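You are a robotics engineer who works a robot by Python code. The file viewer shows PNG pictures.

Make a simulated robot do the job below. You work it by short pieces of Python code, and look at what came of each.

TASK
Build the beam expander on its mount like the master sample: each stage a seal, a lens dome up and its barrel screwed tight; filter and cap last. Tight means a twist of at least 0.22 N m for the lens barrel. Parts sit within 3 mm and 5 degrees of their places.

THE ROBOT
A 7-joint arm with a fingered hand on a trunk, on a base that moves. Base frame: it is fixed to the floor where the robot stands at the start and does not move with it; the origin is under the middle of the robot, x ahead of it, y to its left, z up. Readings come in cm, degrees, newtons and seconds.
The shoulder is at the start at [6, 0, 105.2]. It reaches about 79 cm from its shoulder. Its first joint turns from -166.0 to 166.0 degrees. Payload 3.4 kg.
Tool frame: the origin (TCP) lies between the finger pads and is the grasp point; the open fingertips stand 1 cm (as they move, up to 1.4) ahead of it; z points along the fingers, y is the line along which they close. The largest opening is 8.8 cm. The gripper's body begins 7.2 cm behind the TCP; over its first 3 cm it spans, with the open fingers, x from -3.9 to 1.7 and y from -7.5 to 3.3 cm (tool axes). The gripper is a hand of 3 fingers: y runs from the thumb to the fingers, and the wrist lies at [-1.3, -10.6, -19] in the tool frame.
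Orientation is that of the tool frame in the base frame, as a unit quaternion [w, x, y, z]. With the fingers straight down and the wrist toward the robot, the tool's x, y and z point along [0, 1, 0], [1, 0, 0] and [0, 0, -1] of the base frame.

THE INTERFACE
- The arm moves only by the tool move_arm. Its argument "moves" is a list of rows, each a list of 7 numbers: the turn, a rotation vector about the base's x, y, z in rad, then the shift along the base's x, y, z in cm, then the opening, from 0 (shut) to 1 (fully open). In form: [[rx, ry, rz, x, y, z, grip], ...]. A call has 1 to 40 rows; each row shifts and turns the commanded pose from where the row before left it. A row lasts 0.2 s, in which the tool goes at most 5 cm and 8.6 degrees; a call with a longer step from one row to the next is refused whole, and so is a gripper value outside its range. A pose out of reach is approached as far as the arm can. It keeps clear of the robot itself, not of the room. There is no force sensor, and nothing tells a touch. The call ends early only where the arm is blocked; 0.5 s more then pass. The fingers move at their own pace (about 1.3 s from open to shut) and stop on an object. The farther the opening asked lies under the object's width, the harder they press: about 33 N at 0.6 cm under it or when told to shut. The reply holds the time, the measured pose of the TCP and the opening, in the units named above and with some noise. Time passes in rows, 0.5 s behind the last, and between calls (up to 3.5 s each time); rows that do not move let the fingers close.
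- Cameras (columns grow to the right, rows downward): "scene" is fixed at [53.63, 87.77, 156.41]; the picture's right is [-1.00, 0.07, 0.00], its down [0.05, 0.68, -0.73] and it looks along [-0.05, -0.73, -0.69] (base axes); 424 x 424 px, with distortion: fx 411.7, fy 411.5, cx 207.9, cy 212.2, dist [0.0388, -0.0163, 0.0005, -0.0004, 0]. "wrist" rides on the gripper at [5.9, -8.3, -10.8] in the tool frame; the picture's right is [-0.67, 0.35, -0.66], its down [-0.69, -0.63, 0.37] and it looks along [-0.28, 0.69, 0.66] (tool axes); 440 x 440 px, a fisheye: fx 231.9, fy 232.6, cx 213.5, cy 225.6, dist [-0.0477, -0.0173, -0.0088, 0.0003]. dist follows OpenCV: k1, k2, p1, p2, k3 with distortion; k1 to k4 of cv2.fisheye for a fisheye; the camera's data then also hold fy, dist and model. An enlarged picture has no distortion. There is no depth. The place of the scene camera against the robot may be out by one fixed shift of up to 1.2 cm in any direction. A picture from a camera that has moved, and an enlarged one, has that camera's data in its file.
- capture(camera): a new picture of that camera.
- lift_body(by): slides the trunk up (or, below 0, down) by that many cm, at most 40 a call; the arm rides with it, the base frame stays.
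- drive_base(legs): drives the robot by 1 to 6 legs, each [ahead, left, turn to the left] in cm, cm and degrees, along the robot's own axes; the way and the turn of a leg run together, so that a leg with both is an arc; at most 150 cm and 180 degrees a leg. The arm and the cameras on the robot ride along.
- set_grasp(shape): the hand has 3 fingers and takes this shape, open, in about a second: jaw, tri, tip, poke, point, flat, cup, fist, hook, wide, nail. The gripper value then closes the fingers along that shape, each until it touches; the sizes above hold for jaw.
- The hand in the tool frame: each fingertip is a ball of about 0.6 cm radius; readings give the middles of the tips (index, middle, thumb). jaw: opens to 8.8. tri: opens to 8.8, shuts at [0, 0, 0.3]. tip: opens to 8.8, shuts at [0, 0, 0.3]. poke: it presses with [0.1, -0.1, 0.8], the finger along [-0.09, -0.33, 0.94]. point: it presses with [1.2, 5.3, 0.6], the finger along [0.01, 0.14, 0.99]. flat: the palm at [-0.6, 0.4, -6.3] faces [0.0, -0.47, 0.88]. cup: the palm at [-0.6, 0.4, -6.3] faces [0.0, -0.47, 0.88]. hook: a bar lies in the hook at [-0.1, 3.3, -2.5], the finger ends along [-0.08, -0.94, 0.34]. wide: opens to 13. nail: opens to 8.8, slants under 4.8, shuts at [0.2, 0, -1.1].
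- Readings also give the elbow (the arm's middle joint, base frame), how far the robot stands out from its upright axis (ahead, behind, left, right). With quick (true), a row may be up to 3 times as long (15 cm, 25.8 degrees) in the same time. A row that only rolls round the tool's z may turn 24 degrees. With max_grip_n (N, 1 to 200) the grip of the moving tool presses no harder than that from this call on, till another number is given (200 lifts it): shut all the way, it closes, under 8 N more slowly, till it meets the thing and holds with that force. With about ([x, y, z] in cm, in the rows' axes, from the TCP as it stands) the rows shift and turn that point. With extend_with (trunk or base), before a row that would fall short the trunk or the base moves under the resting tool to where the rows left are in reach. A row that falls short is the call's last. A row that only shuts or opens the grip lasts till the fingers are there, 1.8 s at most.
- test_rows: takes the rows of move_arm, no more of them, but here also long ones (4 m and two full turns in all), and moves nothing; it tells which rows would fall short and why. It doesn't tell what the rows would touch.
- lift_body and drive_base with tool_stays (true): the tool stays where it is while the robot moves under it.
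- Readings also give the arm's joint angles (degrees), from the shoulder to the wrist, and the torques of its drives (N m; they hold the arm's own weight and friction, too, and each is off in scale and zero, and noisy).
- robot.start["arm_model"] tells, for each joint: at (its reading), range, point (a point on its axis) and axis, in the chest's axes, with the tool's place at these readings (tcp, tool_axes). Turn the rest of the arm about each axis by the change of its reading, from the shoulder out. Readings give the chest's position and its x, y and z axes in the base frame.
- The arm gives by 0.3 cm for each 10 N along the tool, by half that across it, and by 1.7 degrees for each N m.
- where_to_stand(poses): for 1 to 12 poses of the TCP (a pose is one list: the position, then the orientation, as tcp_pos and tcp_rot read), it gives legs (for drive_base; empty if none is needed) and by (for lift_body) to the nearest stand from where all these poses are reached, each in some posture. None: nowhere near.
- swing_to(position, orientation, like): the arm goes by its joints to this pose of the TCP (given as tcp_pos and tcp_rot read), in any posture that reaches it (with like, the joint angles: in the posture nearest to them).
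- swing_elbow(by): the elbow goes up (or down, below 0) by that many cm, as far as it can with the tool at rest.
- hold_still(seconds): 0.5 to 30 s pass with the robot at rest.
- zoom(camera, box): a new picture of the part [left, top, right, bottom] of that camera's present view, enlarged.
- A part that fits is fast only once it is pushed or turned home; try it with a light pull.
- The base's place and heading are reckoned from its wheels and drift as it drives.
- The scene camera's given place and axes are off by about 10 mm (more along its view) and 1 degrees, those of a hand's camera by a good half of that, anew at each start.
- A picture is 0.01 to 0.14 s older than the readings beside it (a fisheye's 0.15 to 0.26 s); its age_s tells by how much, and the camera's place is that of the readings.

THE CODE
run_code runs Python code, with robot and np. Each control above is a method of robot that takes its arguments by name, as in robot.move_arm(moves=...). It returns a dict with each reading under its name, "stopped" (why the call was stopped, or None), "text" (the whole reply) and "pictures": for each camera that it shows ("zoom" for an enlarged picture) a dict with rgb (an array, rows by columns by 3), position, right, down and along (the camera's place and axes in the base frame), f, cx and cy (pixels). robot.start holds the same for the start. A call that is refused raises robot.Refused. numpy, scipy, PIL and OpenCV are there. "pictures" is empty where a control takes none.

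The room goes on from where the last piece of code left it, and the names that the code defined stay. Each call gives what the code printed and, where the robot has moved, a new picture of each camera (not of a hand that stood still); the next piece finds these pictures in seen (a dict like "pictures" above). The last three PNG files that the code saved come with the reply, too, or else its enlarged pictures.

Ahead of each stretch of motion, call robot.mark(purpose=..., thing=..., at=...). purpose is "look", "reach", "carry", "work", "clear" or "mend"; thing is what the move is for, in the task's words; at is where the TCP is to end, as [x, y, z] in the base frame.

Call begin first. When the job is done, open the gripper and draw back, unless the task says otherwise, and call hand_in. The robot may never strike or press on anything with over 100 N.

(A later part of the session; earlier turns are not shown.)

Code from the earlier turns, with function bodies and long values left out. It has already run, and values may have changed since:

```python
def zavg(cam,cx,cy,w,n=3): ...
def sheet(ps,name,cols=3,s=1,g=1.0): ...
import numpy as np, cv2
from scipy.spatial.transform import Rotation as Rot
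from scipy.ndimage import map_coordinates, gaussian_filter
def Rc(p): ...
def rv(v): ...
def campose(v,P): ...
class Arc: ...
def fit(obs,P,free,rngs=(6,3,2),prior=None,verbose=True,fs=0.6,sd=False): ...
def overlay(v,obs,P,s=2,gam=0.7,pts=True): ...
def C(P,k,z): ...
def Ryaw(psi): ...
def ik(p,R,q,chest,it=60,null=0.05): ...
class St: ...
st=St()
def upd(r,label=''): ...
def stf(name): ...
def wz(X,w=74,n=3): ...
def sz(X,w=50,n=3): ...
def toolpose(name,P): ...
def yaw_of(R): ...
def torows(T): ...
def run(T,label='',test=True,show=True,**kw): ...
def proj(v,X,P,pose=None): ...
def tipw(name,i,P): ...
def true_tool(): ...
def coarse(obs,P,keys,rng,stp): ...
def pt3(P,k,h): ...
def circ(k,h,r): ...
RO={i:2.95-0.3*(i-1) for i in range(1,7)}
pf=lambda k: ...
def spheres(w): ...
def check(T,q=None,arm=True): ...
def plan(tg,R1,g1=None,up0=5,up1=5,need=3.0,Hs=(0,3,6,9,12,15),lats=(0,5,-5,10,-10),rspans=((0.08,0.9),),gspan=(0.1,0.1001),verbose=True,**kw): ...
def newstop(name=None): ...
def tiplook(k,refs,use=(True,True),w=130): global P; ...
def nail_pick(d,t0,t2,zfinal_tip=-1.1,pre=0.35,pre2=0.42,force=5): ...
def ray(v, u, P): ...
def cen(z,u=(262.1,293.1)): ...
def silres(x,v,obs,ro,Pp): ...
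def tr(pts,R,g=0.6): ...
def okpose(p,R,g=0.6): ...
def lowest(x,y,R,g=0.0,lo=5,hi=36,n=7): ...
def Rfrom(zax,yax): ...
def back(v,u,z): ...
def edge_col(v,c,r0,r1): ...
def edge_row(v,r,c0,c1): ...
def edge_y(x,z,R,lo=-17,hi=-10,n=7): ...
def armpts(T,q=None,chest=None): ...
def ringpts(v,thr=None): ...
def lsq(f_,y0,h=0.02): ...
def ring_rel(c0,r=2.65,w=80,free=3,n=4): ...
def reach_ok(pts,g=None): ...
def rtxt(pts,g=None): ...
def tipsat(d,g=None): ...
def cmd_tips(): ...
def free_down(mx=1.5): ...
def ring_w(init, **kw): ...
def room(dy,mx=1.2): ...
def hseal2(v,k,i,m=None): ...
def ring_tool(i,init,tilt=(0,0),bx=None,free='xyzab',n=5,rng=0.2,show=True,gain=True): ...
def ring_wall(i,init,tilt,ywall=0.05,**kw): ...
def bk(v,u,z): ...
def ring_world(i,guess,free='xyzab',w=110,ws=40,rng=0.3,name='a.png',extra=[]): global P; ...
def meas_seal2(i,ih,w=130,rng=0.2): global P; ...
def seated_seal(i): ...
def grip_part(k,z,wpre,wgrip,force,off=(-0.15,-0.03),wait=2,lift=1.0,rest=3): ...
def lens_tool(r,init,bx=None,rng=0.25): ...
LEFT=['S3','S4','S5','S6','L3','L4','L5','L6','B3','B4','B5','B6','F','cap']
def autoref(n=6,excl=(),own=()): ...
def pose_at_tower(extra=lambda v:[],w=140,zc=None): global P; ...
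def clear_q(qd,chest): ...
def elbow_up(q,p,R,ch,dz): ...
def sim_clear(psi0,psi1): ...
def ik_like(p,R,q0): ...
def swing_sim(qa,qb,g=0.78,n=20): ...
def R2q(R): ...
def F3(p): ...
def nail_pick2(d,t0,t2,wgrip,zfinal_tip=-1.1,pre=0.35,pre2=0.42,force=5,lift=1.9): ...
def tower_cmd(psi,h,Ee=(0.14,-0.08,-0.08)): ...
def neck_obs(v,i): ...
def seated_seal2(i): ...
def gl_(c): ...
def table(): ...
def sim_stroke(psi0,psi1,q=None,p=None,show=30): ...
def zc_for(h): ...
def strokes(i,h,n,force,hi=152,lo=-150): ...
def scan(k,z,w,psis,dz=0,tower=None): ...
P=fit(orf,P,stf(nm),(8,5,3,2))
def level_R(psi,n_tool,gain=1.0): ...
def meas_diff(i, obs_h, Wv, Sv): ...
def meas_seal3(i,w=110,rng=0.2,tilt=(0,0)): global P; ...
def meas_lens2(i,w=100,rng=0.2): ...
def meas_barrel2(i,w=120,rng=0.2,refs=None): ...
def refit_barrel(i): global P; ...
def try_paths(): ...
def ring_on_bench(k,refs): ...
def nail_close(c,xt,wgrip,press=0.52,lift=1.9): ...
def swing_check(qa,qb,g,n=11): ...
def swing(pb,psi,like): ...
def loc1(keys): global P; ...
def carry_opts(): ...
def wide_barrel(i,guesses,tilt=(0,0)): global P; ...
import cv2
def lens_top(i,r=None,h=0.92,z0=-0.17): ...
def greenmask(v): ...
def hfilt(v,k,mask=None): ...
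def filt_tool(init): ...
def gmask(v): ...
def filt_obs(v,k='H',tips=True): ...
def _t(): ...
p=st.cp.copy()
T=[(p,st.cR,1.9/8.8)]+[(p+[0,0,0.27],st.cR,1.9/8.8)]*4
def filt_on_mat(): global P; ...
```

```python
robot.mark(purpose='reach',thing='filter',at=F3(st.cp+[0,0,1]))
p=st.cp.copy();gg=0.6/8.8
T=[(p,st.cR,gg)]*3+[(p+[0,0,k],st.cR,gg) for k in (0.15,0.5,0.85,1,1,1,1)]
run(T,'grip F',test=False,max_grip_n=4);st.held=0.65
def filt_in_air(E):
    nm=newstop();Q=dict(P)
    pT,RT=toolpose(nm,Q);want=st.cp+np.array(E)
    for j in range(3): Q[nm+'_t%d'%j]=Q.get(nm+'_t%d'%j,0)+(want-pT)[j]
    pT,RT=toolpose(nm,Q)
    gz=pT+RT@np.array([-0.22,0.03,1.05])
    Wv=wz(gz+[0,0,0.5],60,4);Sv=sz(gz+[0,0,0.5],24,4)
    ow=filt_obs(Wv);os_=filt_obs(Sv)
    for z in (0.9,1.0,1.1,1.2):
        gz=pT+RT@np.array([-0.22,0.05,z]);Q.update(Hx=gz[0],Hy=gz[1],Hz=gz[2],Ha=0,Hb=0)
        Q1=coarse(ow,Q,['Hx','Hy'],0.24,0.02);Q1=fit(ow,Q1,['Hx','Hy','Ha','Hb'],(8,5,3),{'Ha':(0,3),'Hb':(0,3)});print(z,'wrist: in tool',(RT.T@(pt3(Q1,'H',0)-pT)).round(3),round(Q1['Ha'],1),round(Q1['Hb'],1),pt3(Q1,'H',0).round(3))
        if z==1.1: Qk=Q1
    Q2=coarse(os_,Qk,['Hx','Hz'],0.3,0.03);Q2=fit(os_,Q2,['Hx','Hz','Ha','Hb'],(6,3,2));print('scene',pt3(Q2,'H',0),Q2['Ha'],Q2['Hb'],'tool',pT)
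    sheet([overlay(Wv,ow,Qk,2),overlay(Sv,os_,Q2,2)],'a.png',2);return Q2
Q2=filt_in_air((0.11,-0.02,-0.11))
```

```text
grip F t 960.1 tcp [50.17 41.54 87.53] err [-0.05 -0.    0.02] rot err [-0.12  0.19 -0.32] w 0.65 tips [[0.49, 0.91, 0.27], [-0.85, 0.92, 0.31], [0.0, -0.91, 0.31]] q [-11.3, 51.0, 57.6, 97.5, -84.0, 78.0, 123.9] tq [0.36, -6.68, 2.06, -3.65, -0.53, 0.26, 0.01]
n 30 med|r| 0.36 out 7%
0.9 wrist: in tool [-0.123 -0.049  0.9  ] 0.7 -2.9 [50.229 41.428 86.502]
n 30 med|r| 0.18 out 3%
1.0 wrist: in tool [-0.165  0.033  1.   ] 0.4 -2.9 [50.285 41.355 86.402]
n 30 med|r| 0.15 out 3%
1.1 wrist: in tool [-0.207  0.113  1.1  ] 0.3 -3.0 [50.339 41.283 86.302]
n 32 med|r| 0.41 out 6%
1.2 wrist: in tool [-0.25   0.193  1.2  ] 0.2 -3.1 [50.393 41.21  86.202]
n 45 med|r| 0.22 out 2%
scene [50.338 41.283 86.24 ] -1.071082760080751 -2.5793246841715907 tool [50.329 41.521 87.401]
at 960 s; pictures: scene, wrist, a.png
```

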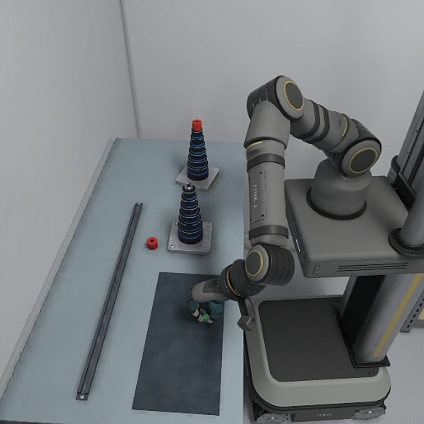

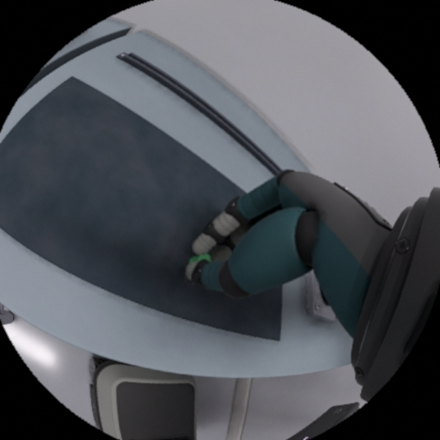

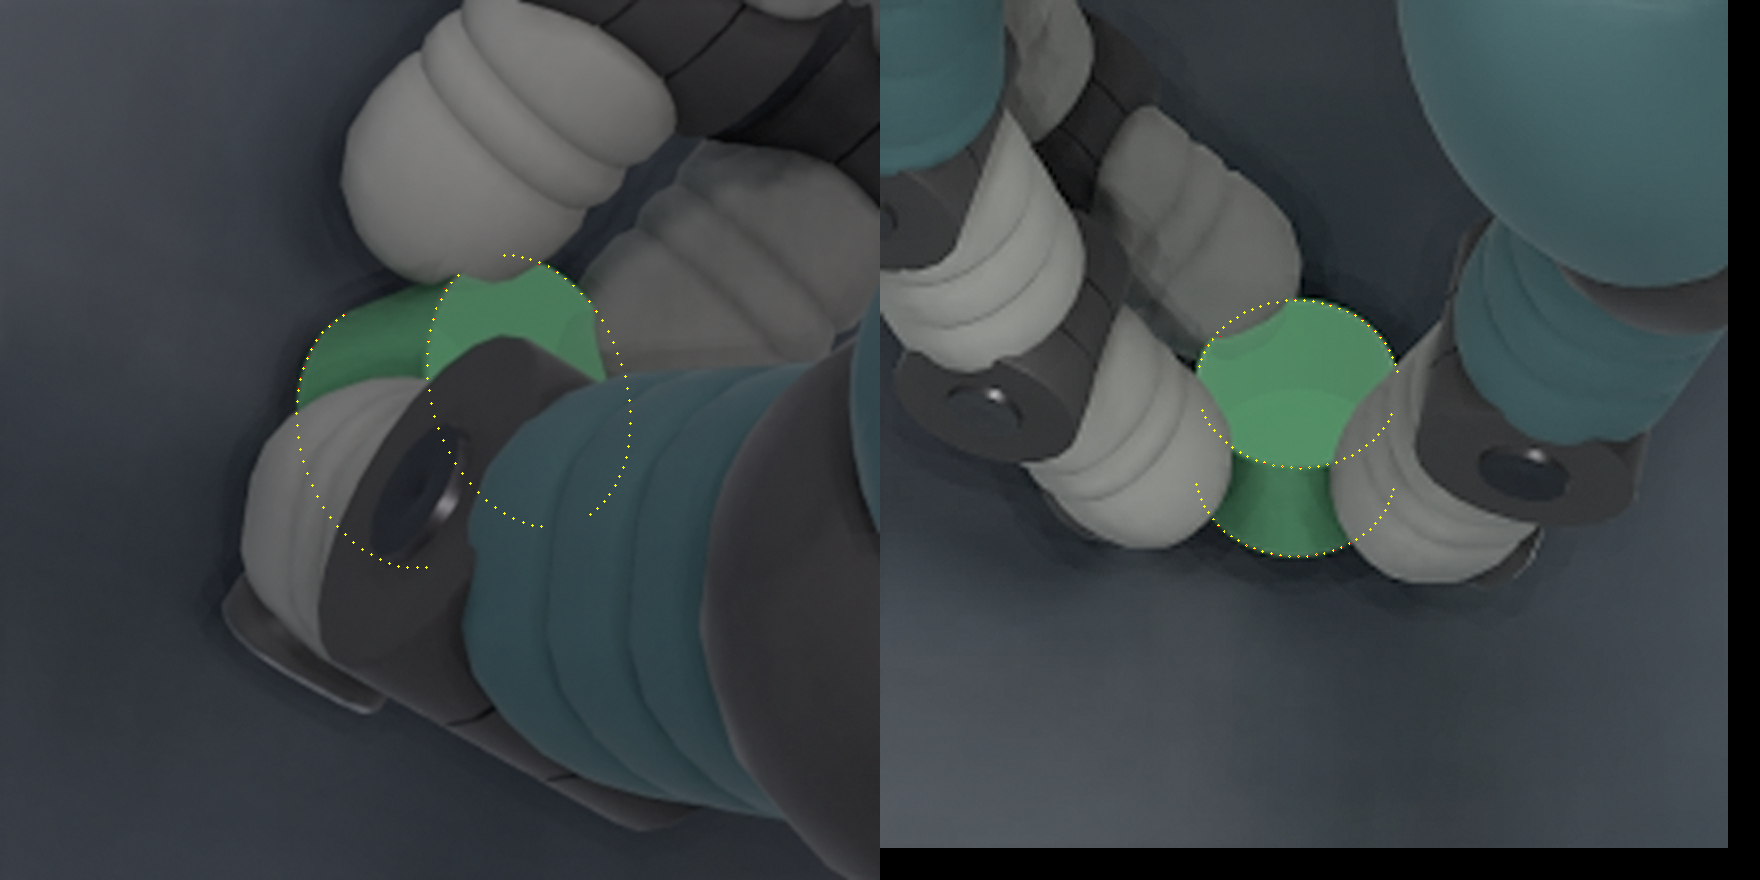

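```python
r=robot.hold_still(seconds=2);upd(r,'wait');print(r['time'],st.w,st.tips.tolist())
Q3=filt_in_air((0.11,-0.02,-0.11))
```

```text
962.1 0.67 [[0.49, 0.91, 0.27], [-0.85, 0.92, 0.31], [-0.03, -0.97, 0.29]]
n 29 med|r| 0.37 out 7%
0.9 wrist: in tool [-0.156 -0.065  0.9  ] 0.3 -0.7 [50.2   41.406 86.502]
n 31 med|r| 0.22 out 6%
1.0 wrist: in tool [-0.198  0.014  1.   ] 0.2 -0.7 [50.253 41.334 86.402]
n 31 med|r| 0.15 out 6%
1.1 wrist: in tool [-0.241  0.092  1.1  ] 0.4 -0.8 [50.305 41.262 86.302]
n 31 med|r| 0.34 out 3%
1.2 wrist: in tool [-0.282  0.169  1.2  ] 0.5 -1.0 [50.357 41.191 86.202]
n 48 med|r| 0.21 out 0%
scene [50.285 41.262 86.243] 0.24578898894429857 -0.7491752897338457 tool [50.329 41.521 87.401]
at 962 s; pictures: scene, wrist, a.png
```

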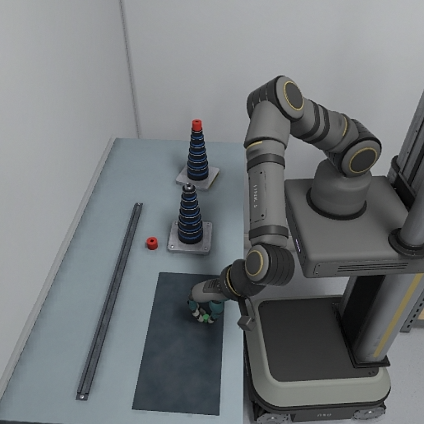

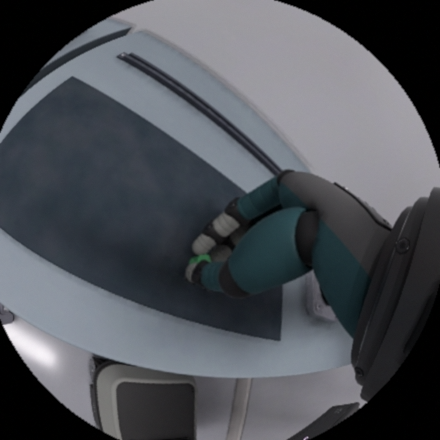

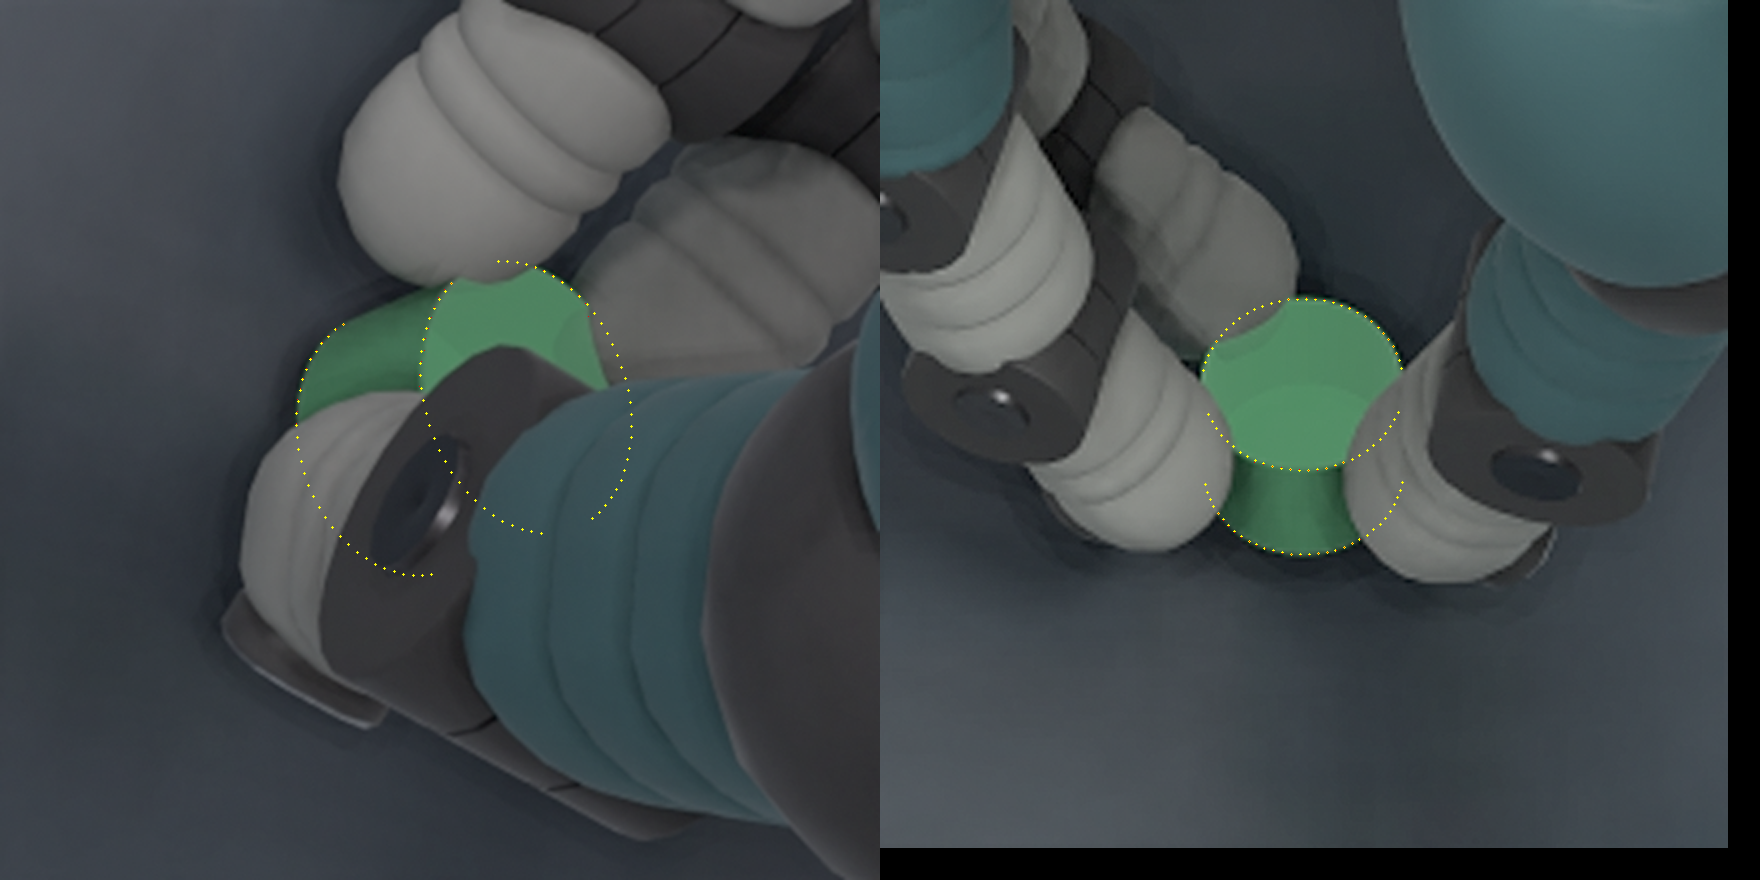

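```python
st.inhand=np.array([-0.23,0.06,1.07]);LEFT.remove('F');REF=['cap']
tg=tower_cmd(10,0.45,(0.10,0.0,0.0));print(tg)
T=plan(tg,Ryaw(10),up0=5,up1=2.5,Hs=(0,1.5,3,4.5),lats=(0,),need=3.5,vmax=3.6,acc=0.7,v0=0.5,v1=0.3)
for p,R,gg in T: print(p.round(1),round(yaw_of(R)))
assert plan.clear>3
robot.mark(purpose='carry',thing='filter',at=F3(tg))
r=run(T+[T[-1]]*3,'over tower');st.psi=10
def meas_filt(w=70,rng=0.2,bottom=True):
    global P
    Wv,Sv,ot=pose_at_tower(w=w,zc=P['Tz']+1.3)
    pT,RT=true_tool();gz=pT+RT@st.inhand
    P.update(Hx=gz[0],Hy=gz[1],Hz=gz[2],Ha=0,Hb=0)
    ow=filt_obs(Wv);os_=filt_obs(Sv)
    if not bottom: ow=ow[1:];os_=os_[1:]
    oh=ow+os_
    if rng: P=coarse(oh,P,['Hx','Hy','Hz'],rng,0.04)
    P=fit(oh,P,pf('H'),(6,4,3,2),{'Ha':(0,3),'Hb':(0,3)},sd=True)
    d=pt3(P,'H',0)-pt3(P,'T',0.85);st.inhand=RT.T@(pt3(P,'H',0)-pT)
    print('filter bottom from neck top',d,'tilt',round(P['Ha'],2),round(P['Hb'],2),'in tool',st.inhand,'sd',[round(P['_sd'][k],3) for k in pf('H')])
    d2=meas_diff(7,None,Wv,Sv);print('differential',d2)
    on=[Arc(v,circ('T',-0.3,RO[6]),-60,55,'ridge') for v in (Wv,Sv)]+[Arc(v,circ('T',0.82,0.667),0,360,1) for v in (Wv,Sv)]
    sheet([overlay(v,oh+on,P,2.2) for v in (Wv,Sv)],'a.png',2);meas_filt.v=(Wv,Sv,ow,os_)
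    return d,d2
d,d2=meas_filt()
```

```text
[ 52.371  17.653 103.395]
plan rows 15 H,lat,rs (1.5, 0, (0.08, 0.9)) {'master': 20.8, 'tower': 5.0, 'wall': 24.3, 'reach': 43.0, 'j6': 62.0, 'elz': 120.4} {'master': (14, 11), 'wall': (13, 6), 'tower': (10, 1)} [ 79.  54. 117. 126. -75.  62.  52.]
[50.2 41.5 88.4] -25
[50.2 41.5 89.9] -25
[50.2 41.5 92.2] -24
[50.2 41.2 95.1] -22
[50.3 40.3 98.5] -18
[ 50.5  38.5 101.6] -14
[ 50.7  35.9 104. ] -9
[ 51.   32.7 105.7] -4
[ 51.3  29.3 106.8] 1
[ 51.6  25.8 107.3] 5
[ 51.9  22.4 107.1] 8
[ 52.2  19.7 106.4] 10
[ 52.3  18.1 105.3] 10
[ 52.4  17.7 104. ] 10
[ 52.4  17.7 103.4] 10
over tower t 965.9 tcp [ 52.32  17.56 103.36] err [-0.05 -0.09 -0.03] rot err [-0.15 -0.18 -0.02] w 0.51 tips [[0.45, 0.89, 0.49], [-0.88, 0.89, 0.48], [-0.01, -0.87, 0.19]] q [77.8, 56.6, 116.5, 126.1, -77.3, 64.0, 52.9] tq [0.3, -3.21, 2.53, -3.92, -0.37, -0.27, 0.0]
n 113 med|r| 0.09 out 0%
tool [ 52.474  17.631 103.287] true-cmd [ 0.103 -0.022 -0.108] tilt [-0.007 -0.144  0.04 ]
n 0 med|r| nan out nan%
filter bottom from neck top [ 0.006 -0.142  0.423] tilt 0.0 0.0 in tool [-0.348  0.039  0.99 ] sd [31.623, 31.623, 31.623, 2.987, 2.987]
top barrel as seen here [ 0.017 -0.006 -0.026]
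differential [-0.011 -0.135  0.449]
at 966 s; pictures: scene, wrist, a.png
```

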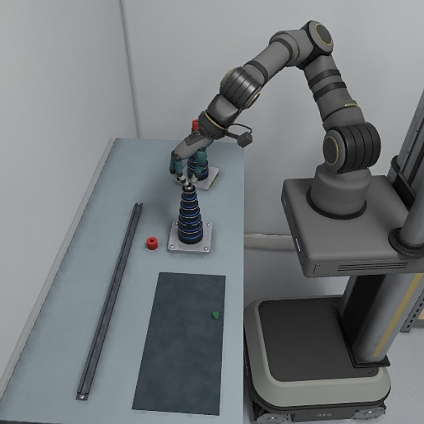

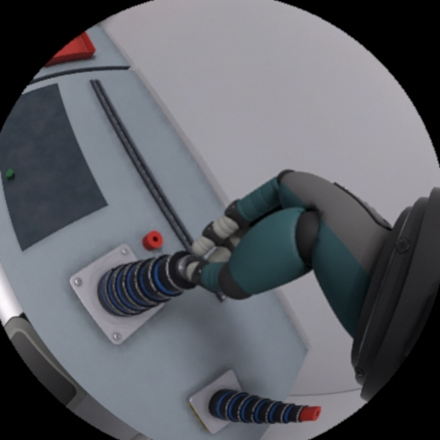

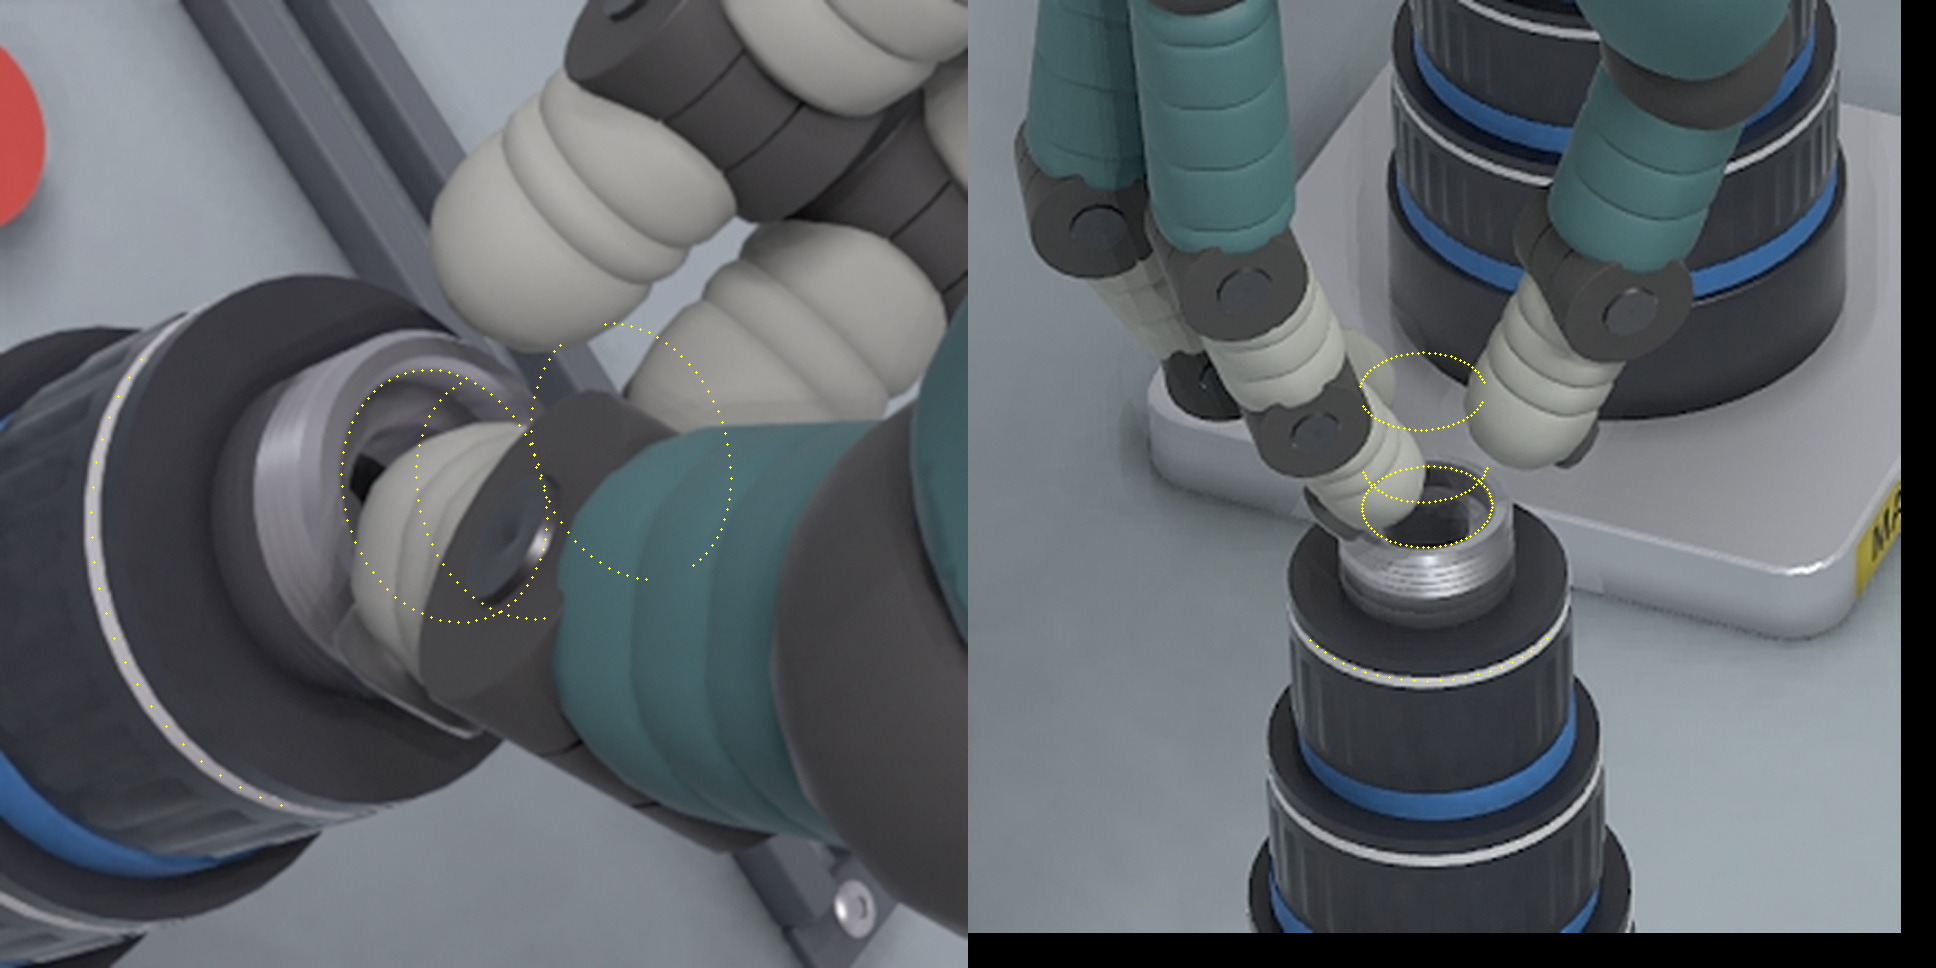

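```python
st.held=0
def _t():
    s=zavg('scene',215,315,24,6)
    w=zavg('wrist',30,175,60,4)
    sheet([overlay(s,[],P,2),overlay(dict(w,st=st.stop+'_',tcp=st.p.copy()),[],P,2)],'a.png',2);return s
sF=_t()
print(robot.capture(camera='scene')['text'][:300])
```

```text
taken
at 966 s; pictures: a.png
```

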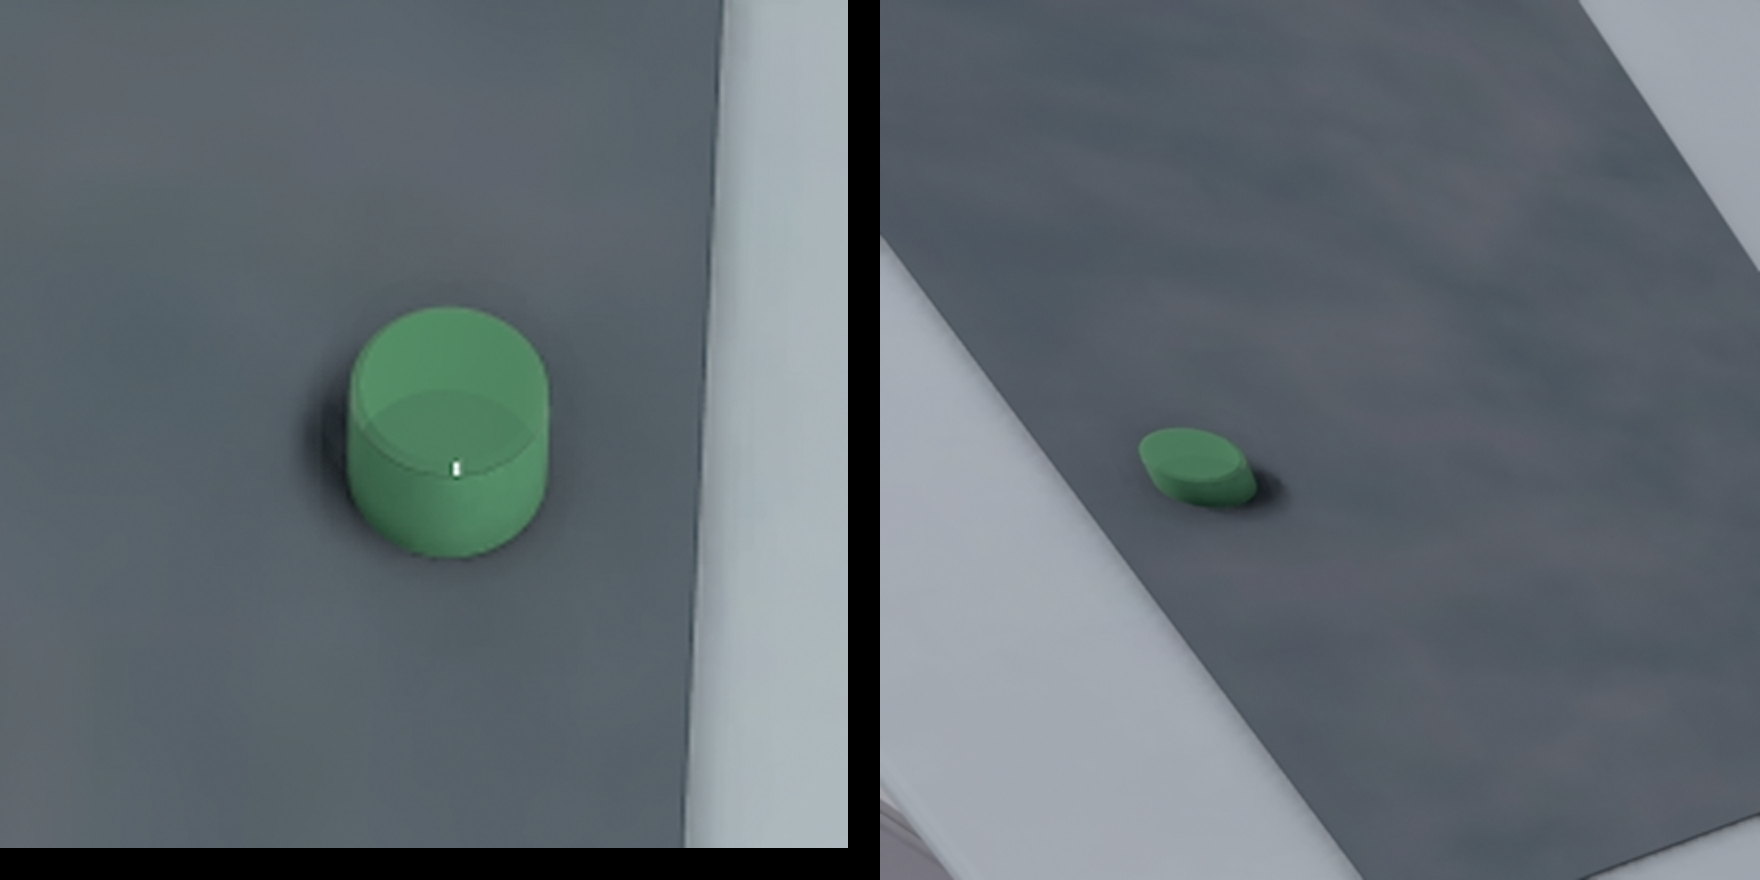

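```python
def filt_scene(guess,rng=0.4,w=24,n=6,z=None):
    z=P['zt']+P['hm'] if z is None else z
    Sv=sz(np.r_[guess,z+0.5],w,n);o=hfilt(Sv,'H',mask=greenmask(Sv));Q=dict(P);Q.update(Hx=guess[0],Hy=guess[1],Hz=z,Ha=0,Hb=0)
    Q=coarse(o[:2],Q,['Hx','Hy'],rng,0.04);Q=fit(o[:2],Q,['Hx','Hy'],(6,3,2));Q2=fit(o[:2],Q,['Hx','Hy','Ha'],(3,2),verbose=False)
    print('filter at',pt3(Q,'H',0).round(3),'tilt x',round(Q2['Ha'],1));return Q,overlay(Sv,o,Q,2)
def _t():
    from scipy.optimize import least_squares
    gr=gmask(sF);ys,xs=np.nonzero(gr);u=np.array([xs.mean(),ys.mean()])
    r=least_squares(lambda x:proj(sF,np.r_[x,85.78],P)[0]-u,[48,40]);return r.x
g0_=_t();print(g0_)
Qf,im=filt_scene(g0_);P['Fx'],P['Fy']=Qf['Hx'],Qf['Hy']
def _t():
    s=sz(C(P,'F',85.8),12,12);a=s['rgb'];lo,hi=np.percentile(a,1),np.percentile(a,99.8)
    return overlay(dict(s,rgb=np.clip((a-lo)/(hi-lo)*255,0,255)),[],P,2)
sheet([im,_t()],'a.png',2)
print(spheres(2.0).round(1)); print([k for k in P if not k.startswith('n') and not k.startswith('s')][:140])
```

```text
[48.232 40.098]
n 64 med|r| 0.29 out 0%
filter at [48.224 40.106 85.312] tilt x 0.2
[[  0.5   1.6   0.3   0.7]
 [ -0.9   1.6   0.3   0.7]
 [  0.   -1.6   0.3   0.7]
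 [  1.    2.8  -2.    0.9]
 [ -1.3   2.8  -2.    0.9]
 [  1.2   3.8  -4.    1. ]
 [ -1.5   3.8  -4.    1. ]
 [  0.   -3.1  -2.    0.9]
 [  0.   -4.5  -6.5   1.5]
 [ -0.5   1.   -8.5   2.6]
 [ -1.3  -3.5 -11.5   3.2]
 [ -1.3  -6.5 -13.7   4.5]
 [ -1.3 -10.6 -19.    4.5]
 [  6.4  -9.2 -11.6   2.5]]
['zt', 'hs', 'Sax', 'Say', 'Saro', 'Sari', 'Sbx', 'Sby', 'Sbro', 'Sbri', 'Scx', 'Scy', 'Scro', 'Scri', 'Sdx', 'Sdy', 'Sdro', 'Sdri', 'Sex', 'Sey', 'Sero', 'Seri', 'Sfx', 'Sfy', 'Sfro', 'Sfri', 'S1x', 'S1y', 'S1ro', 'S1ri', 'S2x', 'S2y', 'S2ro', 'S2ri', 'S3x', 'S3y', 'S3ro', 'S3ri', 'S4x', 'S4y', 'S4ro', 'S4ri', 'S5x', 'S5y', 'S5ro', 'S5ri', 'S6x', 'S6y', 'S6ro', 'S6ri', 'hm', 'hl', 'hb', 'hw', 'hn', 'hc', 'hf', 'L1x', 'L1y', 'L1r', 'L2x', 'L2y', 'L2r', 'L3x', 'L3y', 'L3r', 'L4x', 'L4y', 'L4r', 'L5x', 'L5y', 'L5r', 'L6x', 'L6y', 'L6r', 'B1x', 'B1y', 'B1r', 'B2x', 'B2y', 'B2r', 'B3x', 'B3y', 'B3r', 'B4x', 'B4y', 'B4r', 'B5x', 'B5y', 'B5r', 'B6x', 'B6y', 'B6r', 'capx', 'capy', 'capr', 'Fx', 'Fy', 'Fr', 'hp', 'hmb', 'hnk', 'pitch', 'M0r', 'N0r', 'N0i', 'N0b', 'dseat', 'Mx', 'My', 'Mr', 'Qx', 'Qy', 'Qr', 'hq', 'wct0', 'wct1', 'wct2', 'wcr0', 'wcr1', 'wcr2', 'rtip', 'rthumb', 'tip0_0', 'tip0_1', 'tip0_2', 'tip1_0', 'tip1_1', 'tip1_2', 'tip2_0', 'tip2_1', 'tip2_2', '_sd', 'b0t0', 'b0t1', 'b0t2', 'b0r0', 'b0r1', 'b0r2', 'wf0']
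at 966 s; pictures: a.png
```

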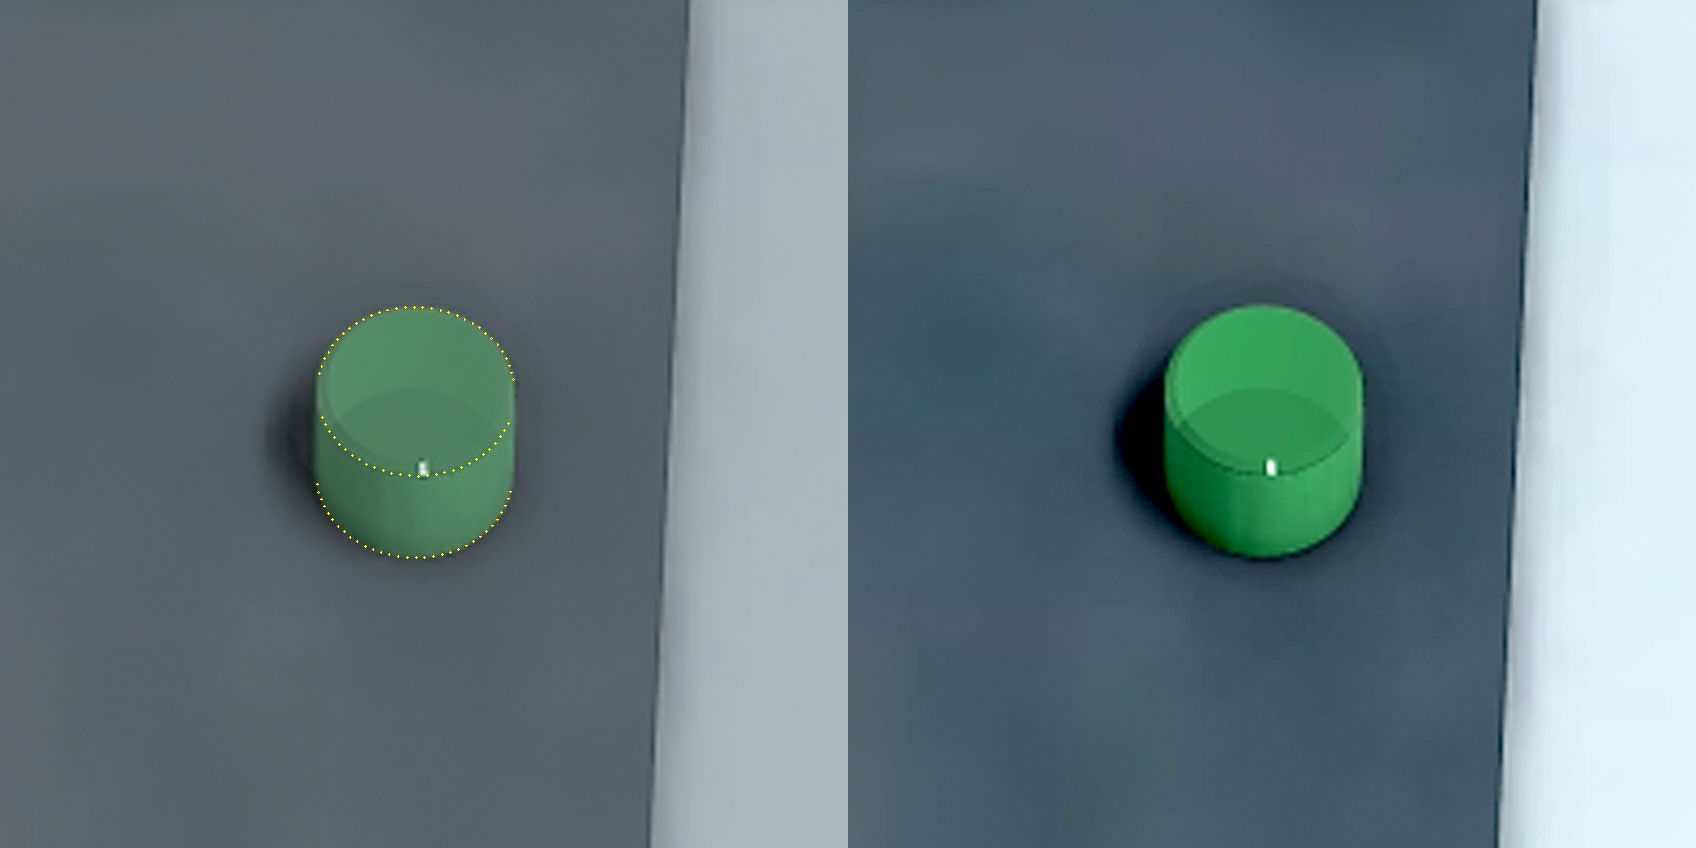

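```python
def Rl(psi,th): return Ryaw(psi)@rv([0,np.radians(th),0])
GP=np.array([0,0,0.3])
def tcp_for(c,R): return np.array(c,float)-R@GP
def interp_rows(pA,RA,pB,RB,g,n):
    dl=Rot.from_matrix(RB@RA.T).as_rotvec()
    return [(pA+(pB-pA)*k,rv(dl*k)@RA,g) for k in np.linspace(0,1,n+1)[1:]]
def simrows(T,q=None,every=3,show=True):
    q=st.q.copy() if q is None else q;mn=99
    for i,(p,R,g_) in enumerate(T):
        q,e,el=ik(p,R,q,st.chest,12,null=0)
        S=spheres(8.8*g_);X=p+S[:,:3]@R.T;zc=(X[3:,2]-S[3:,3]).min()-85.31
        if show and (i%every==0 or i==len(T)-1): print(i,p.round(1),np.degrees(q).round(0),round(e,3),'el',el.round(0),'hand over mat',round(zc,1))
    return q
def _t():
    c=C(P,'F',85.96)
    for psi in (-30,-10,10):
        print('psi',psi)
        RA=Rl(psi,50);RB=Rl(psi,-40);pA=tcp_for(c+[0,0,3],RA)
        T=interp_rows(st.cp,st.cR,st.cp+[0,0,3],st.cR,0.3,2)+interp_rows(st.cp+[0,0,3],st.cR,pA+[0,0,8],RA,0.3,12)+interp_rows(pA+[0,0,8],RA,tcp_for(c,RA),RA,0.3,4)
        q=simrows(T,every=99)
        T2=[(tcp_for(c,Rl(psi,th)),Rl(psi,th),0.3) for th in np.linspace(50,-40,16)]
        simrows(T2,q,every=3)
        print(robot.test_rows(moves=torows(T+T2))['text'][:300])
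_t()
print(robot.start['arm_model'])
```

```text
psi -30
0 [ 52.4  17.7 104.9] [ 78.  56. 118. 124. -75.  66.  52.] 0.0 el [ 23. -10. 121.] hand over mat 20.7
17 [48.1 39.9 86.2] [  21.   84.   72.  136. -157.   89.  172.] 0.001 el [ 41.   4. 107.] hand over mat 0.2
0 [48.1 39.9 86.2] [  21.   84.   72.  136. -157.   89.  172.] 0.0 el [ 41.   4. 107.] hand over mat 0.2
3 [48.1 40.  86.2] [  16.   82.   80.  128. -135.   93.  156.] 0.0 el [ 41.   6. 108.] hand over mat 1.0
6 [48.2 40.  86.3] [   8.   80.   84.  115. -118.   99.  141.] 0.0 el [ 41.  10. 109.] hand over mat 1.7
9 [48.2 40.1 86.3] [  -3.   79.   82.   98. -107.  107.  126.] 0.0 el [ 41.  15. 110.] hand over mat 2.0
12 [48.3 40.2 86.2] [ -15.   80.   77.   78. -101.  115.  110.] 0.003 el [ 39.  20. 109.] hand over mat 1.5
15 [48.3 40.3 86.2] [-33.  77.  55.  53. -86. 115.  91.] 0.04 el [ 35.  27. 109.] hand over mat 0.9
every row is in reach
fingertips at the last pose, as now bent (base frame): [[49.2, 39.9, 85.6], [48.6, 38.9, 86.5], [47.5, 40.5, 86.1]]
psi -10
0 [ 52.4  17.7 104.9] [ 78.  56. 118. 124. -75.  66.  52.] 0.0 el [ 23. -10. 121.] hand over mat 20.7
17 [48.2 39.9 86.2] [  31.   69.   67.  138. -163.   58.  172.] 0.0 el [ 38.  -0. 113.] hand over mat 0.2
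0 [48.2 39.9 86.2] [  31.   69.   67.  138. -163.   58.  172.] 0.0 el [ 38.  -0. 113.] hand over mat 0.2
3 [48.2 39.9 86.2] [  22.   56.   71.  133. -132.   57.  155.] 0.0 el [ 37.   5. 119.] hand over mat 1.0
6 [48.2 40.  86.3] [  10.   52.   70.  122. -108.   63.  134.] 0.0 el [ 37.   9. 120.] hand over mat 1.7
9 [48.2 40.1 86.3] [ -3.  54.  65. 108. -94.  77. 117.] 0.0 el [ 37.  14. 119.] hand over mat 2.0
12 [48.2 40.2 86.2] [-16.  60.  59.  92. -89.  92. 102.] 0.0 el [ 37.  19. 117.] hand over mat 1.5
15 [48.3 40.3 86.2] [-29.  67.  52.  74. -88. 105.  87.] 0.0 el [ 35.  25. 113.] hand over mat 0.9
every row is in reach
fingertips at the last pose, as now bent (base frame): [[49.2, 40.2, 85.6], [49.0, 39.2, 86.5], [47.4, 40.3, 86.1]]
psi 10
0 [ 52.4  17.7 104.9] [ 78.  56. 118. 124. -75.  66.  52.] 0.0 el [ 23. -10. 121.] hand over mat 20.7
17 [48.3 39.9 86.2] [  47.   88.   73.  133. -153.   33.  129.] 0.0 el [ 35.  -7. 105.] hand over mat 0.2
0 [48.3 39.9 86.2] [  47.   88.   73.  133. -153.   33.  129.] 0.0 el [ 35.  -7. 105.] hand over mat 0.2
3 [48.3 39.9 86.2] [  36.   70.   77.  131. -134.   43.  124.] 0.0 el [ 37.  -2. 113.] hand over mat 1.0
6 [48.2 40.  86.3] [  23.   60.   76.  125. -116.   54.  114.] 0.0 el [ 38.   4. 118.] hand over mat 1.7
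9 [48.2 40.1 86.3] [   8.   56.   72.  116. -104.   68.  103.] 0.0 el [ 38.  10. 119.] hand over mat 2.0
12 [48.2 40.2 86.2] [ -8.  57.  65. 105. -99.  83.  92.] 0.0 el [ 37.  16. 118.] hand over mat 1.5
15 [48.2 40.3 86.2] [-22.  62.  56.  92. -98.  96.  82.] 0.0 el [ 36.  22. 116.] hand over mat 0.9
every row is in reach
fingertips at the last pose, as now bent (base frame): [[49.1, 40.5, 85.6], [49.3, 39.5, 86.5], [47.4, 40.0, 86.1]]
{'at': [-86.38, 6.48, -12.73, 79.9, -34.15, 83.41, 74.72], 'range': [[-164.0, 164.0], [-84.0, 118.0], [-147.0, 147.0], [2.0, 147.0], [-164.0, 164.0], [-115.0, 115.0], [-172.0, 172.0]], 'point': [[6.07, -0.1, -15.32], [6.08, -0.11, 0.03], [6.14, 0.76, 7.79], [7.25, 6.06, 25.53], [9.87, 15.39, 29.61], [15.74, 35.63, 31.02], [19.95, 35.63, 25.43]], 'axis': [[-0.0007, 0.0011, -1.0], [-0.998, 0.0631, 0.0008], [0.0079, 0.1116, 0.9937], [-0.9597, 0.2801, -0.0239], [0.2781, 0.9582, 0.0667], [-0.7709, 0.264, -0.5797], [0.6012, 0.0009, -0.7991]], 'slides': [False, False, False, False, False, False, False], 'tcp': [26.32, 36.92, 12.03], 'tool_axes': [[-0.0001, 1.0, 0.0011], [1.0, 0.0001, -0.0007], [-0.0007, 0.0011, -1.0]]}
at 966 s; pictures: scene, wrist
```

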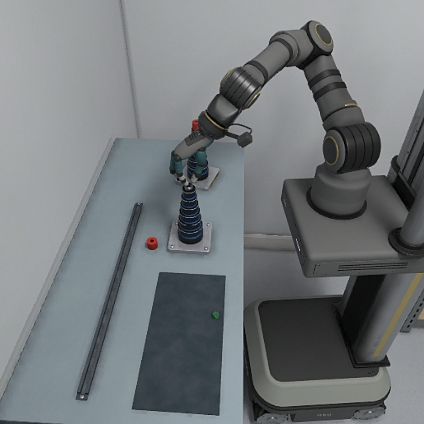

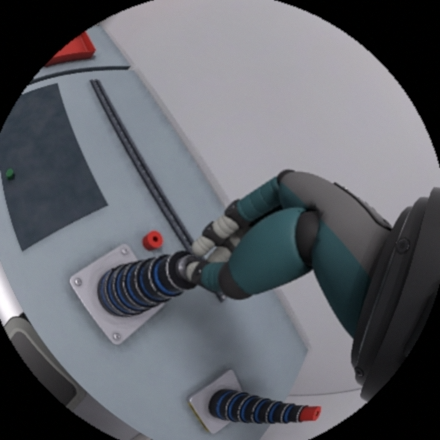

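```python
def _t():
    c=C(P,'F',85.96);c2=np.array([51.5,41.5,85.96]);rng=np.random.default_rng(0)
    for psi in (-10,5,20):
        RA=Rl(psi,45);sols=[]
        for t in range(60):
            q0_=np.radians([rng.uniform(-120,60),rng.uniform(-10,60),rng.uniform(-80,80),130,rng.uniform(-150,150),rng.uniform(-70,70),rng.uniform(-160,160)])
            q,e,el=ik(tcp_for(c,RA),RA,q0_,st.chest,80,null=0)
            if e<0.002 and el[2]>118 and not any(np.abs(q-s).max()<0.45 for s in sols): sols.append(q)
        for q in sorted(sols,key=lambda q:q[0]):
            qq=q.copy();Q=[q];E=0;els=[]
            for k in np.linspace(0,1,19)[1:]:
                R=Rl(psi,45-90*k);qq,e,el=ik(tcp_for(c+(c2-c)*k,R),R,qq,st.chest,12,null=0);Q.append(qq);E=max(E,e);els.append(el)
            Q=np.degrees(Q)
            if E<0.002: print(psi,Q[0].round(0),'->',Q[-1].round(0),'max step',np.abs(np.diff(Q,axis=0)).max().round(1),'min|q6|',np.abs(Q[:,5]).min().round(0),'el',els[0].round(0),els[-1].round(0))
_t()
```

```text
-10 [-106.   54.  -64.  137.  -17.  -41.  122.] -> [-66.  66. -15.  54. -38.  85.  63.] max step 12.2 min|q6| 0.0 el [ 12.  31. 120.] [ 26.  33. 113.]
-10 [-105.   54.  -63.  137.  164.   41.  -59.] -> [ -66.   66.  -16.   54.  143.  -85. -117.] max step 11.4 min|q6| 0.0 el [ 12.  31. 120.] [ 26.  33. 113.]
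-10 [-65.  27. -23. 137.   5. -37.  70.] -> [-85.  82. -65.  54.  11.  81.  43.] max step 8.4 min|q6| 0.0 el [ 22.  23. 127.] [ 21.  36. 107.]
-10 [-29.  26.  13. 137.  14. -39.  47.] -> [ -58.   66.    2.   54.  129.  -90. -112.] max step 21.5 min|q6| 19.0 el [ 26.  18. 128.] [ 29.  31. 113.]
-10 [ 21.  50.  61. 137.  25. -51.   4.] -> [ -40.   72.   39.   54.   97. -103. -107.] max step 9.8 min|q6| 44.0 el [ 35.   7. 122.] [ 33.  28. 111.]
5 [-93.  53. -62. 135. 149.  57. -65.] -> [-100.   91.  -82.   73.   33.   65.   23.] max step 24.1 min|q6| 13.0 el [ 16.  32. 120.] [ 14.  36. 104.]
5 [-68.  32. -36. 135. -29. -45.  89.] -> [-78.  59. -28.  73. -34.  66.  58.] max step 7.4 min|q6| 2.0 el [ 22.  24. 126.] [ 22.  33. 116.]
5 [-63.  31. -32. 135. 152.  44. -94.] -> [ -81.   61.  -33.   73.  150.  -64. -124.] max step 7.4 min|q6| 2.0 el [ 23.  23. 127.] [ 21.  33. 115.]
5 [-39.  27.  -8. 135. -24. -39.  72.] -> [-92.  71. -55.  73.  -4.  61.  43.] max step 10.0 min|q6| 2.0 el [ 26.  19. 127.] [ 17.  35. 112.]
5 [-11.  28.  21. 135. -17. -35.  54.] -> [-99.  85. -75.  73.  23.  63.  28.] max step 19.9 min|q6| 3.0 el [ 29.  15. 127.] [ 14.  36. 107.]
5 [ 15.  38.  47. 135.  -4. -32.  28.] -> [ -57.   56.    4.   73.  119.  -77. -111.] max step 23.0 min|q6| 13.0 el [ 32.  10. 126.] [ 28.  30. 117.]
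5 [ 31.  54.  63. 135.  12. -34.  -5.] -> [ -42.   60.   30.   73.  100.  -88. -107.] max step 12.9 min|q6| 25.0 el [ 35.   4. 121.] [ 32.  27. 116.]
20 [-69.  42. -46. 128. 130.  59. -80.] -> [-109.   89.  -81.   89.   38.   48.    9.] max step 18.8 min|q6| 11.0 el [ 23.  27. 124.] [ 10.  36. 105.]
20 [-37.  30. -13. 128. 127.  44. -95.] -> [ -80.   51.  -26.   89.  132.  -52. -118.] max step 6.3 min|q6| 2.0 el [ 28.  19. 127.] [ 20.  31. 119.]
20 [-17.  30.   8. 128. -53. -37.  77.] -> [-92.  57. -42.  89. -31.  46.  52.] max step 11.1 min|q6| 2.0 el [ 29.  15. 127.] [ 17.  33. 117.]
20 [  -2.   32.   24.  128.  128.   32. -110.] -> [ -94.   59.  -47.   89.  155.  -44. -131.] max step 14.1 min|q6| 2.0 el [ 31.  13. 126.] [ 16.  34. 117.]
20 [ 25.  46.  52. 128. -35. -18.  38.] -> [-103.   70.  -63.   89.    2.   42.   32.] max step 18.3 min|q6| 2.0 el [ 33.   6. 124.] [ 12.  35. 112.]
20 [ 33.  55.  61. 128. -11. -14.   6.] -> [-107.   81.  -74.   89.   23.   44.   18.] max step 22.6 min|q6| 2.0 el [ 35.   3. 121.] [ 11.  36. 108.]
at 966 s; pictures: none, as the robot has not moved
```

```python
PSF=5;THA=42;THB=-48
def _t():
    c=C(P,'F',85.96);RA=Rl(PSF,THA)
    tg=tcp_for(c+[0,0,3.3],RA)
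    T=plan(tg,RA,g1=2.5/8.8,up0=3,up1=3,Hs=(0,1.5,3),lats=(0,3),need=3.5,rspans=((0.25,0.95),),gspan=(0.3,0.3001))
    q=simrows(T,every=2)
    c2=np.array([51.0,41.0,86.5]);c1=c+[0,0,0.55]
    T2=[(tcp_for(c,RA),RA,0.25)]+[(tcp_for(c1+(c2-c1)*k,Rl(PSF,THA+(THB-THA)*k)),Rl(PSF,THA+(THB-THA)*k),0.12) for k in np.linspace(0,1,14)]
    T3=[(tcp_for(c2,Rl(PSF,THB+(THA-THB)*k)),Rl(PSF,THB+(THA-THB)*k),0.25) for k in np.linspace(0,1,14)]
    simrows(T2+T3,q,every=3);print(check(T+T2+T3))
    print(robot.test_rows(moves=torows(T+T2[:1]+T2[1::2]+T3[::2]))['text'][:300])
    return T
T=_t()
```

```text
plan rows 12 H,lat,rs (1.5, 0, (0.25, 0.95)) {'master': 13.8, 'tower': 5.3, 'wall': 24.4, 'reach': 35.6, 'j6': 27.2, 'elz': 117.3} {'master': (11, 19), 'wall': (0, 6), 'tower': (2, 1)} [  39.   61.   77.  135. -144.   36.  148.]
0 [ 52.4  17.7 104.7] [ 77.  56. 118. 124. -75.  66.  52.] 0.0 el [ 23. -10. 121.] hand over mat 20.5
2 [ 51.5  22.1 107.6] [ 71.  50. 121. 119. -72.  69.  56.] 0.0 el [ 24.  -7. 123.] hand over mat 23.4
4 [ 50.1  30.  106.8] [ 60.  44. 116. 118. -70.  63.  70.] 0.0 el [ 26.  -3. 125.] hand over mat 22.4
6 [ 48.9  36.5 102.7] [ 54.  42. 108. 125. -77.  45.  91.] 0.0 el [ 28.  -2. 125.] hand over mat 17.9
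8 [48.3 39.6 95.6] [  45.   42.   88.  134. -116.   27.  135.] 0.0 el [ 30.   0. 125.] hand over mat 10.2
10 [48.2 39.9 90.5] [  40.   59.   78.  136. -141.   35.  147.] 0.0 el [ 35.  -2. 118.] hand over mat 4.9
11 [48.2 39.9 89.5] [  39.   61.   77.  135. -144.   36.  148.] 0.0 el [ 35.  -2. 117.] hand over mat 3.9
0 [48.2 39.9 86.2] [  37.   67.   71.  134. -152.   39.  149.] 0.0 el [ 37.  -2. 114.] hand over mat 0.6
3 [48.7 40.1 86.8] [  26.   51.   70.  130. -129.   40.  139.] 0.0 el [ 36.   4. 121.] hand over mat 1.7
6 [49.3 40.4 86.8] [   8.   44.   64.  119. -101.   50.  115.] 0.0 el [ 35.  10. 123.] hand over mat 2.4
9 [49.9 40.7 86.8] [ -9.  49.  57. 104. -91.  70.  98.] 0.0 el [ 35.  16. 121.] hand over mat 2.3
12 [50.6 41.  86.7] [-25.  58.  49.  86. -90.  88.  83.] 0.0 el [ 35.  22. 117.] hand over mat 1.6
15 [51.  41.2 86.7] [-35.  65.  43.  73. -91.  98.  72.] 0.0 el [ 34.  26. 114.] hand over mat 1.1
18 [51.  41.1 86.8] [-20.  55.  51.  91. -90.  82.  87.] 0.0 el [ 35.  20. 118.] hand over mat 1.9
21 [51.  41.  86.8] [ -4.  48.  58. 106. -93.  63. 101.] 0.0 el [ 35.  14. 121.] hand over mat 2.5
24 [51.  40.9 86.8] [  11.   44.   62.  119. -106.   42.  120.] 0.0 el [ 35.   9. 123.] hand over mat 2.2
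27 [51.  40.8 86.7] [  27.   54.   67.  127. -140.   33.  148.] 0.0 el [ 36.   3. 120.] hand over mat 1.4
28 [51.  40.8 86.7] [  32.   61.   68.  128. -151.   33.  153.] 0.0 el [ 37.   0. 116.] hand over mat 1.1
({'master': 10.7, 'tower': 5.3, 'wall': 24.4, 'reach': 50.0, 'j6': 27.2, 'elz': 114.0}, {'master': (12, 19), 'wall': (0, 6), 'tower': (2, 1)}, array([  32.,   61.,   68.,  128., -151.,   33.,  153.]))
every row is in reach
fingertips at the last pose, as now bent (base frame): [[51.9, 41.5, 86.7], [52.0, 40.4, 85.9], [50.2, 40.9, 86.6]]
at 966 s; pictures: scene, wrist
```

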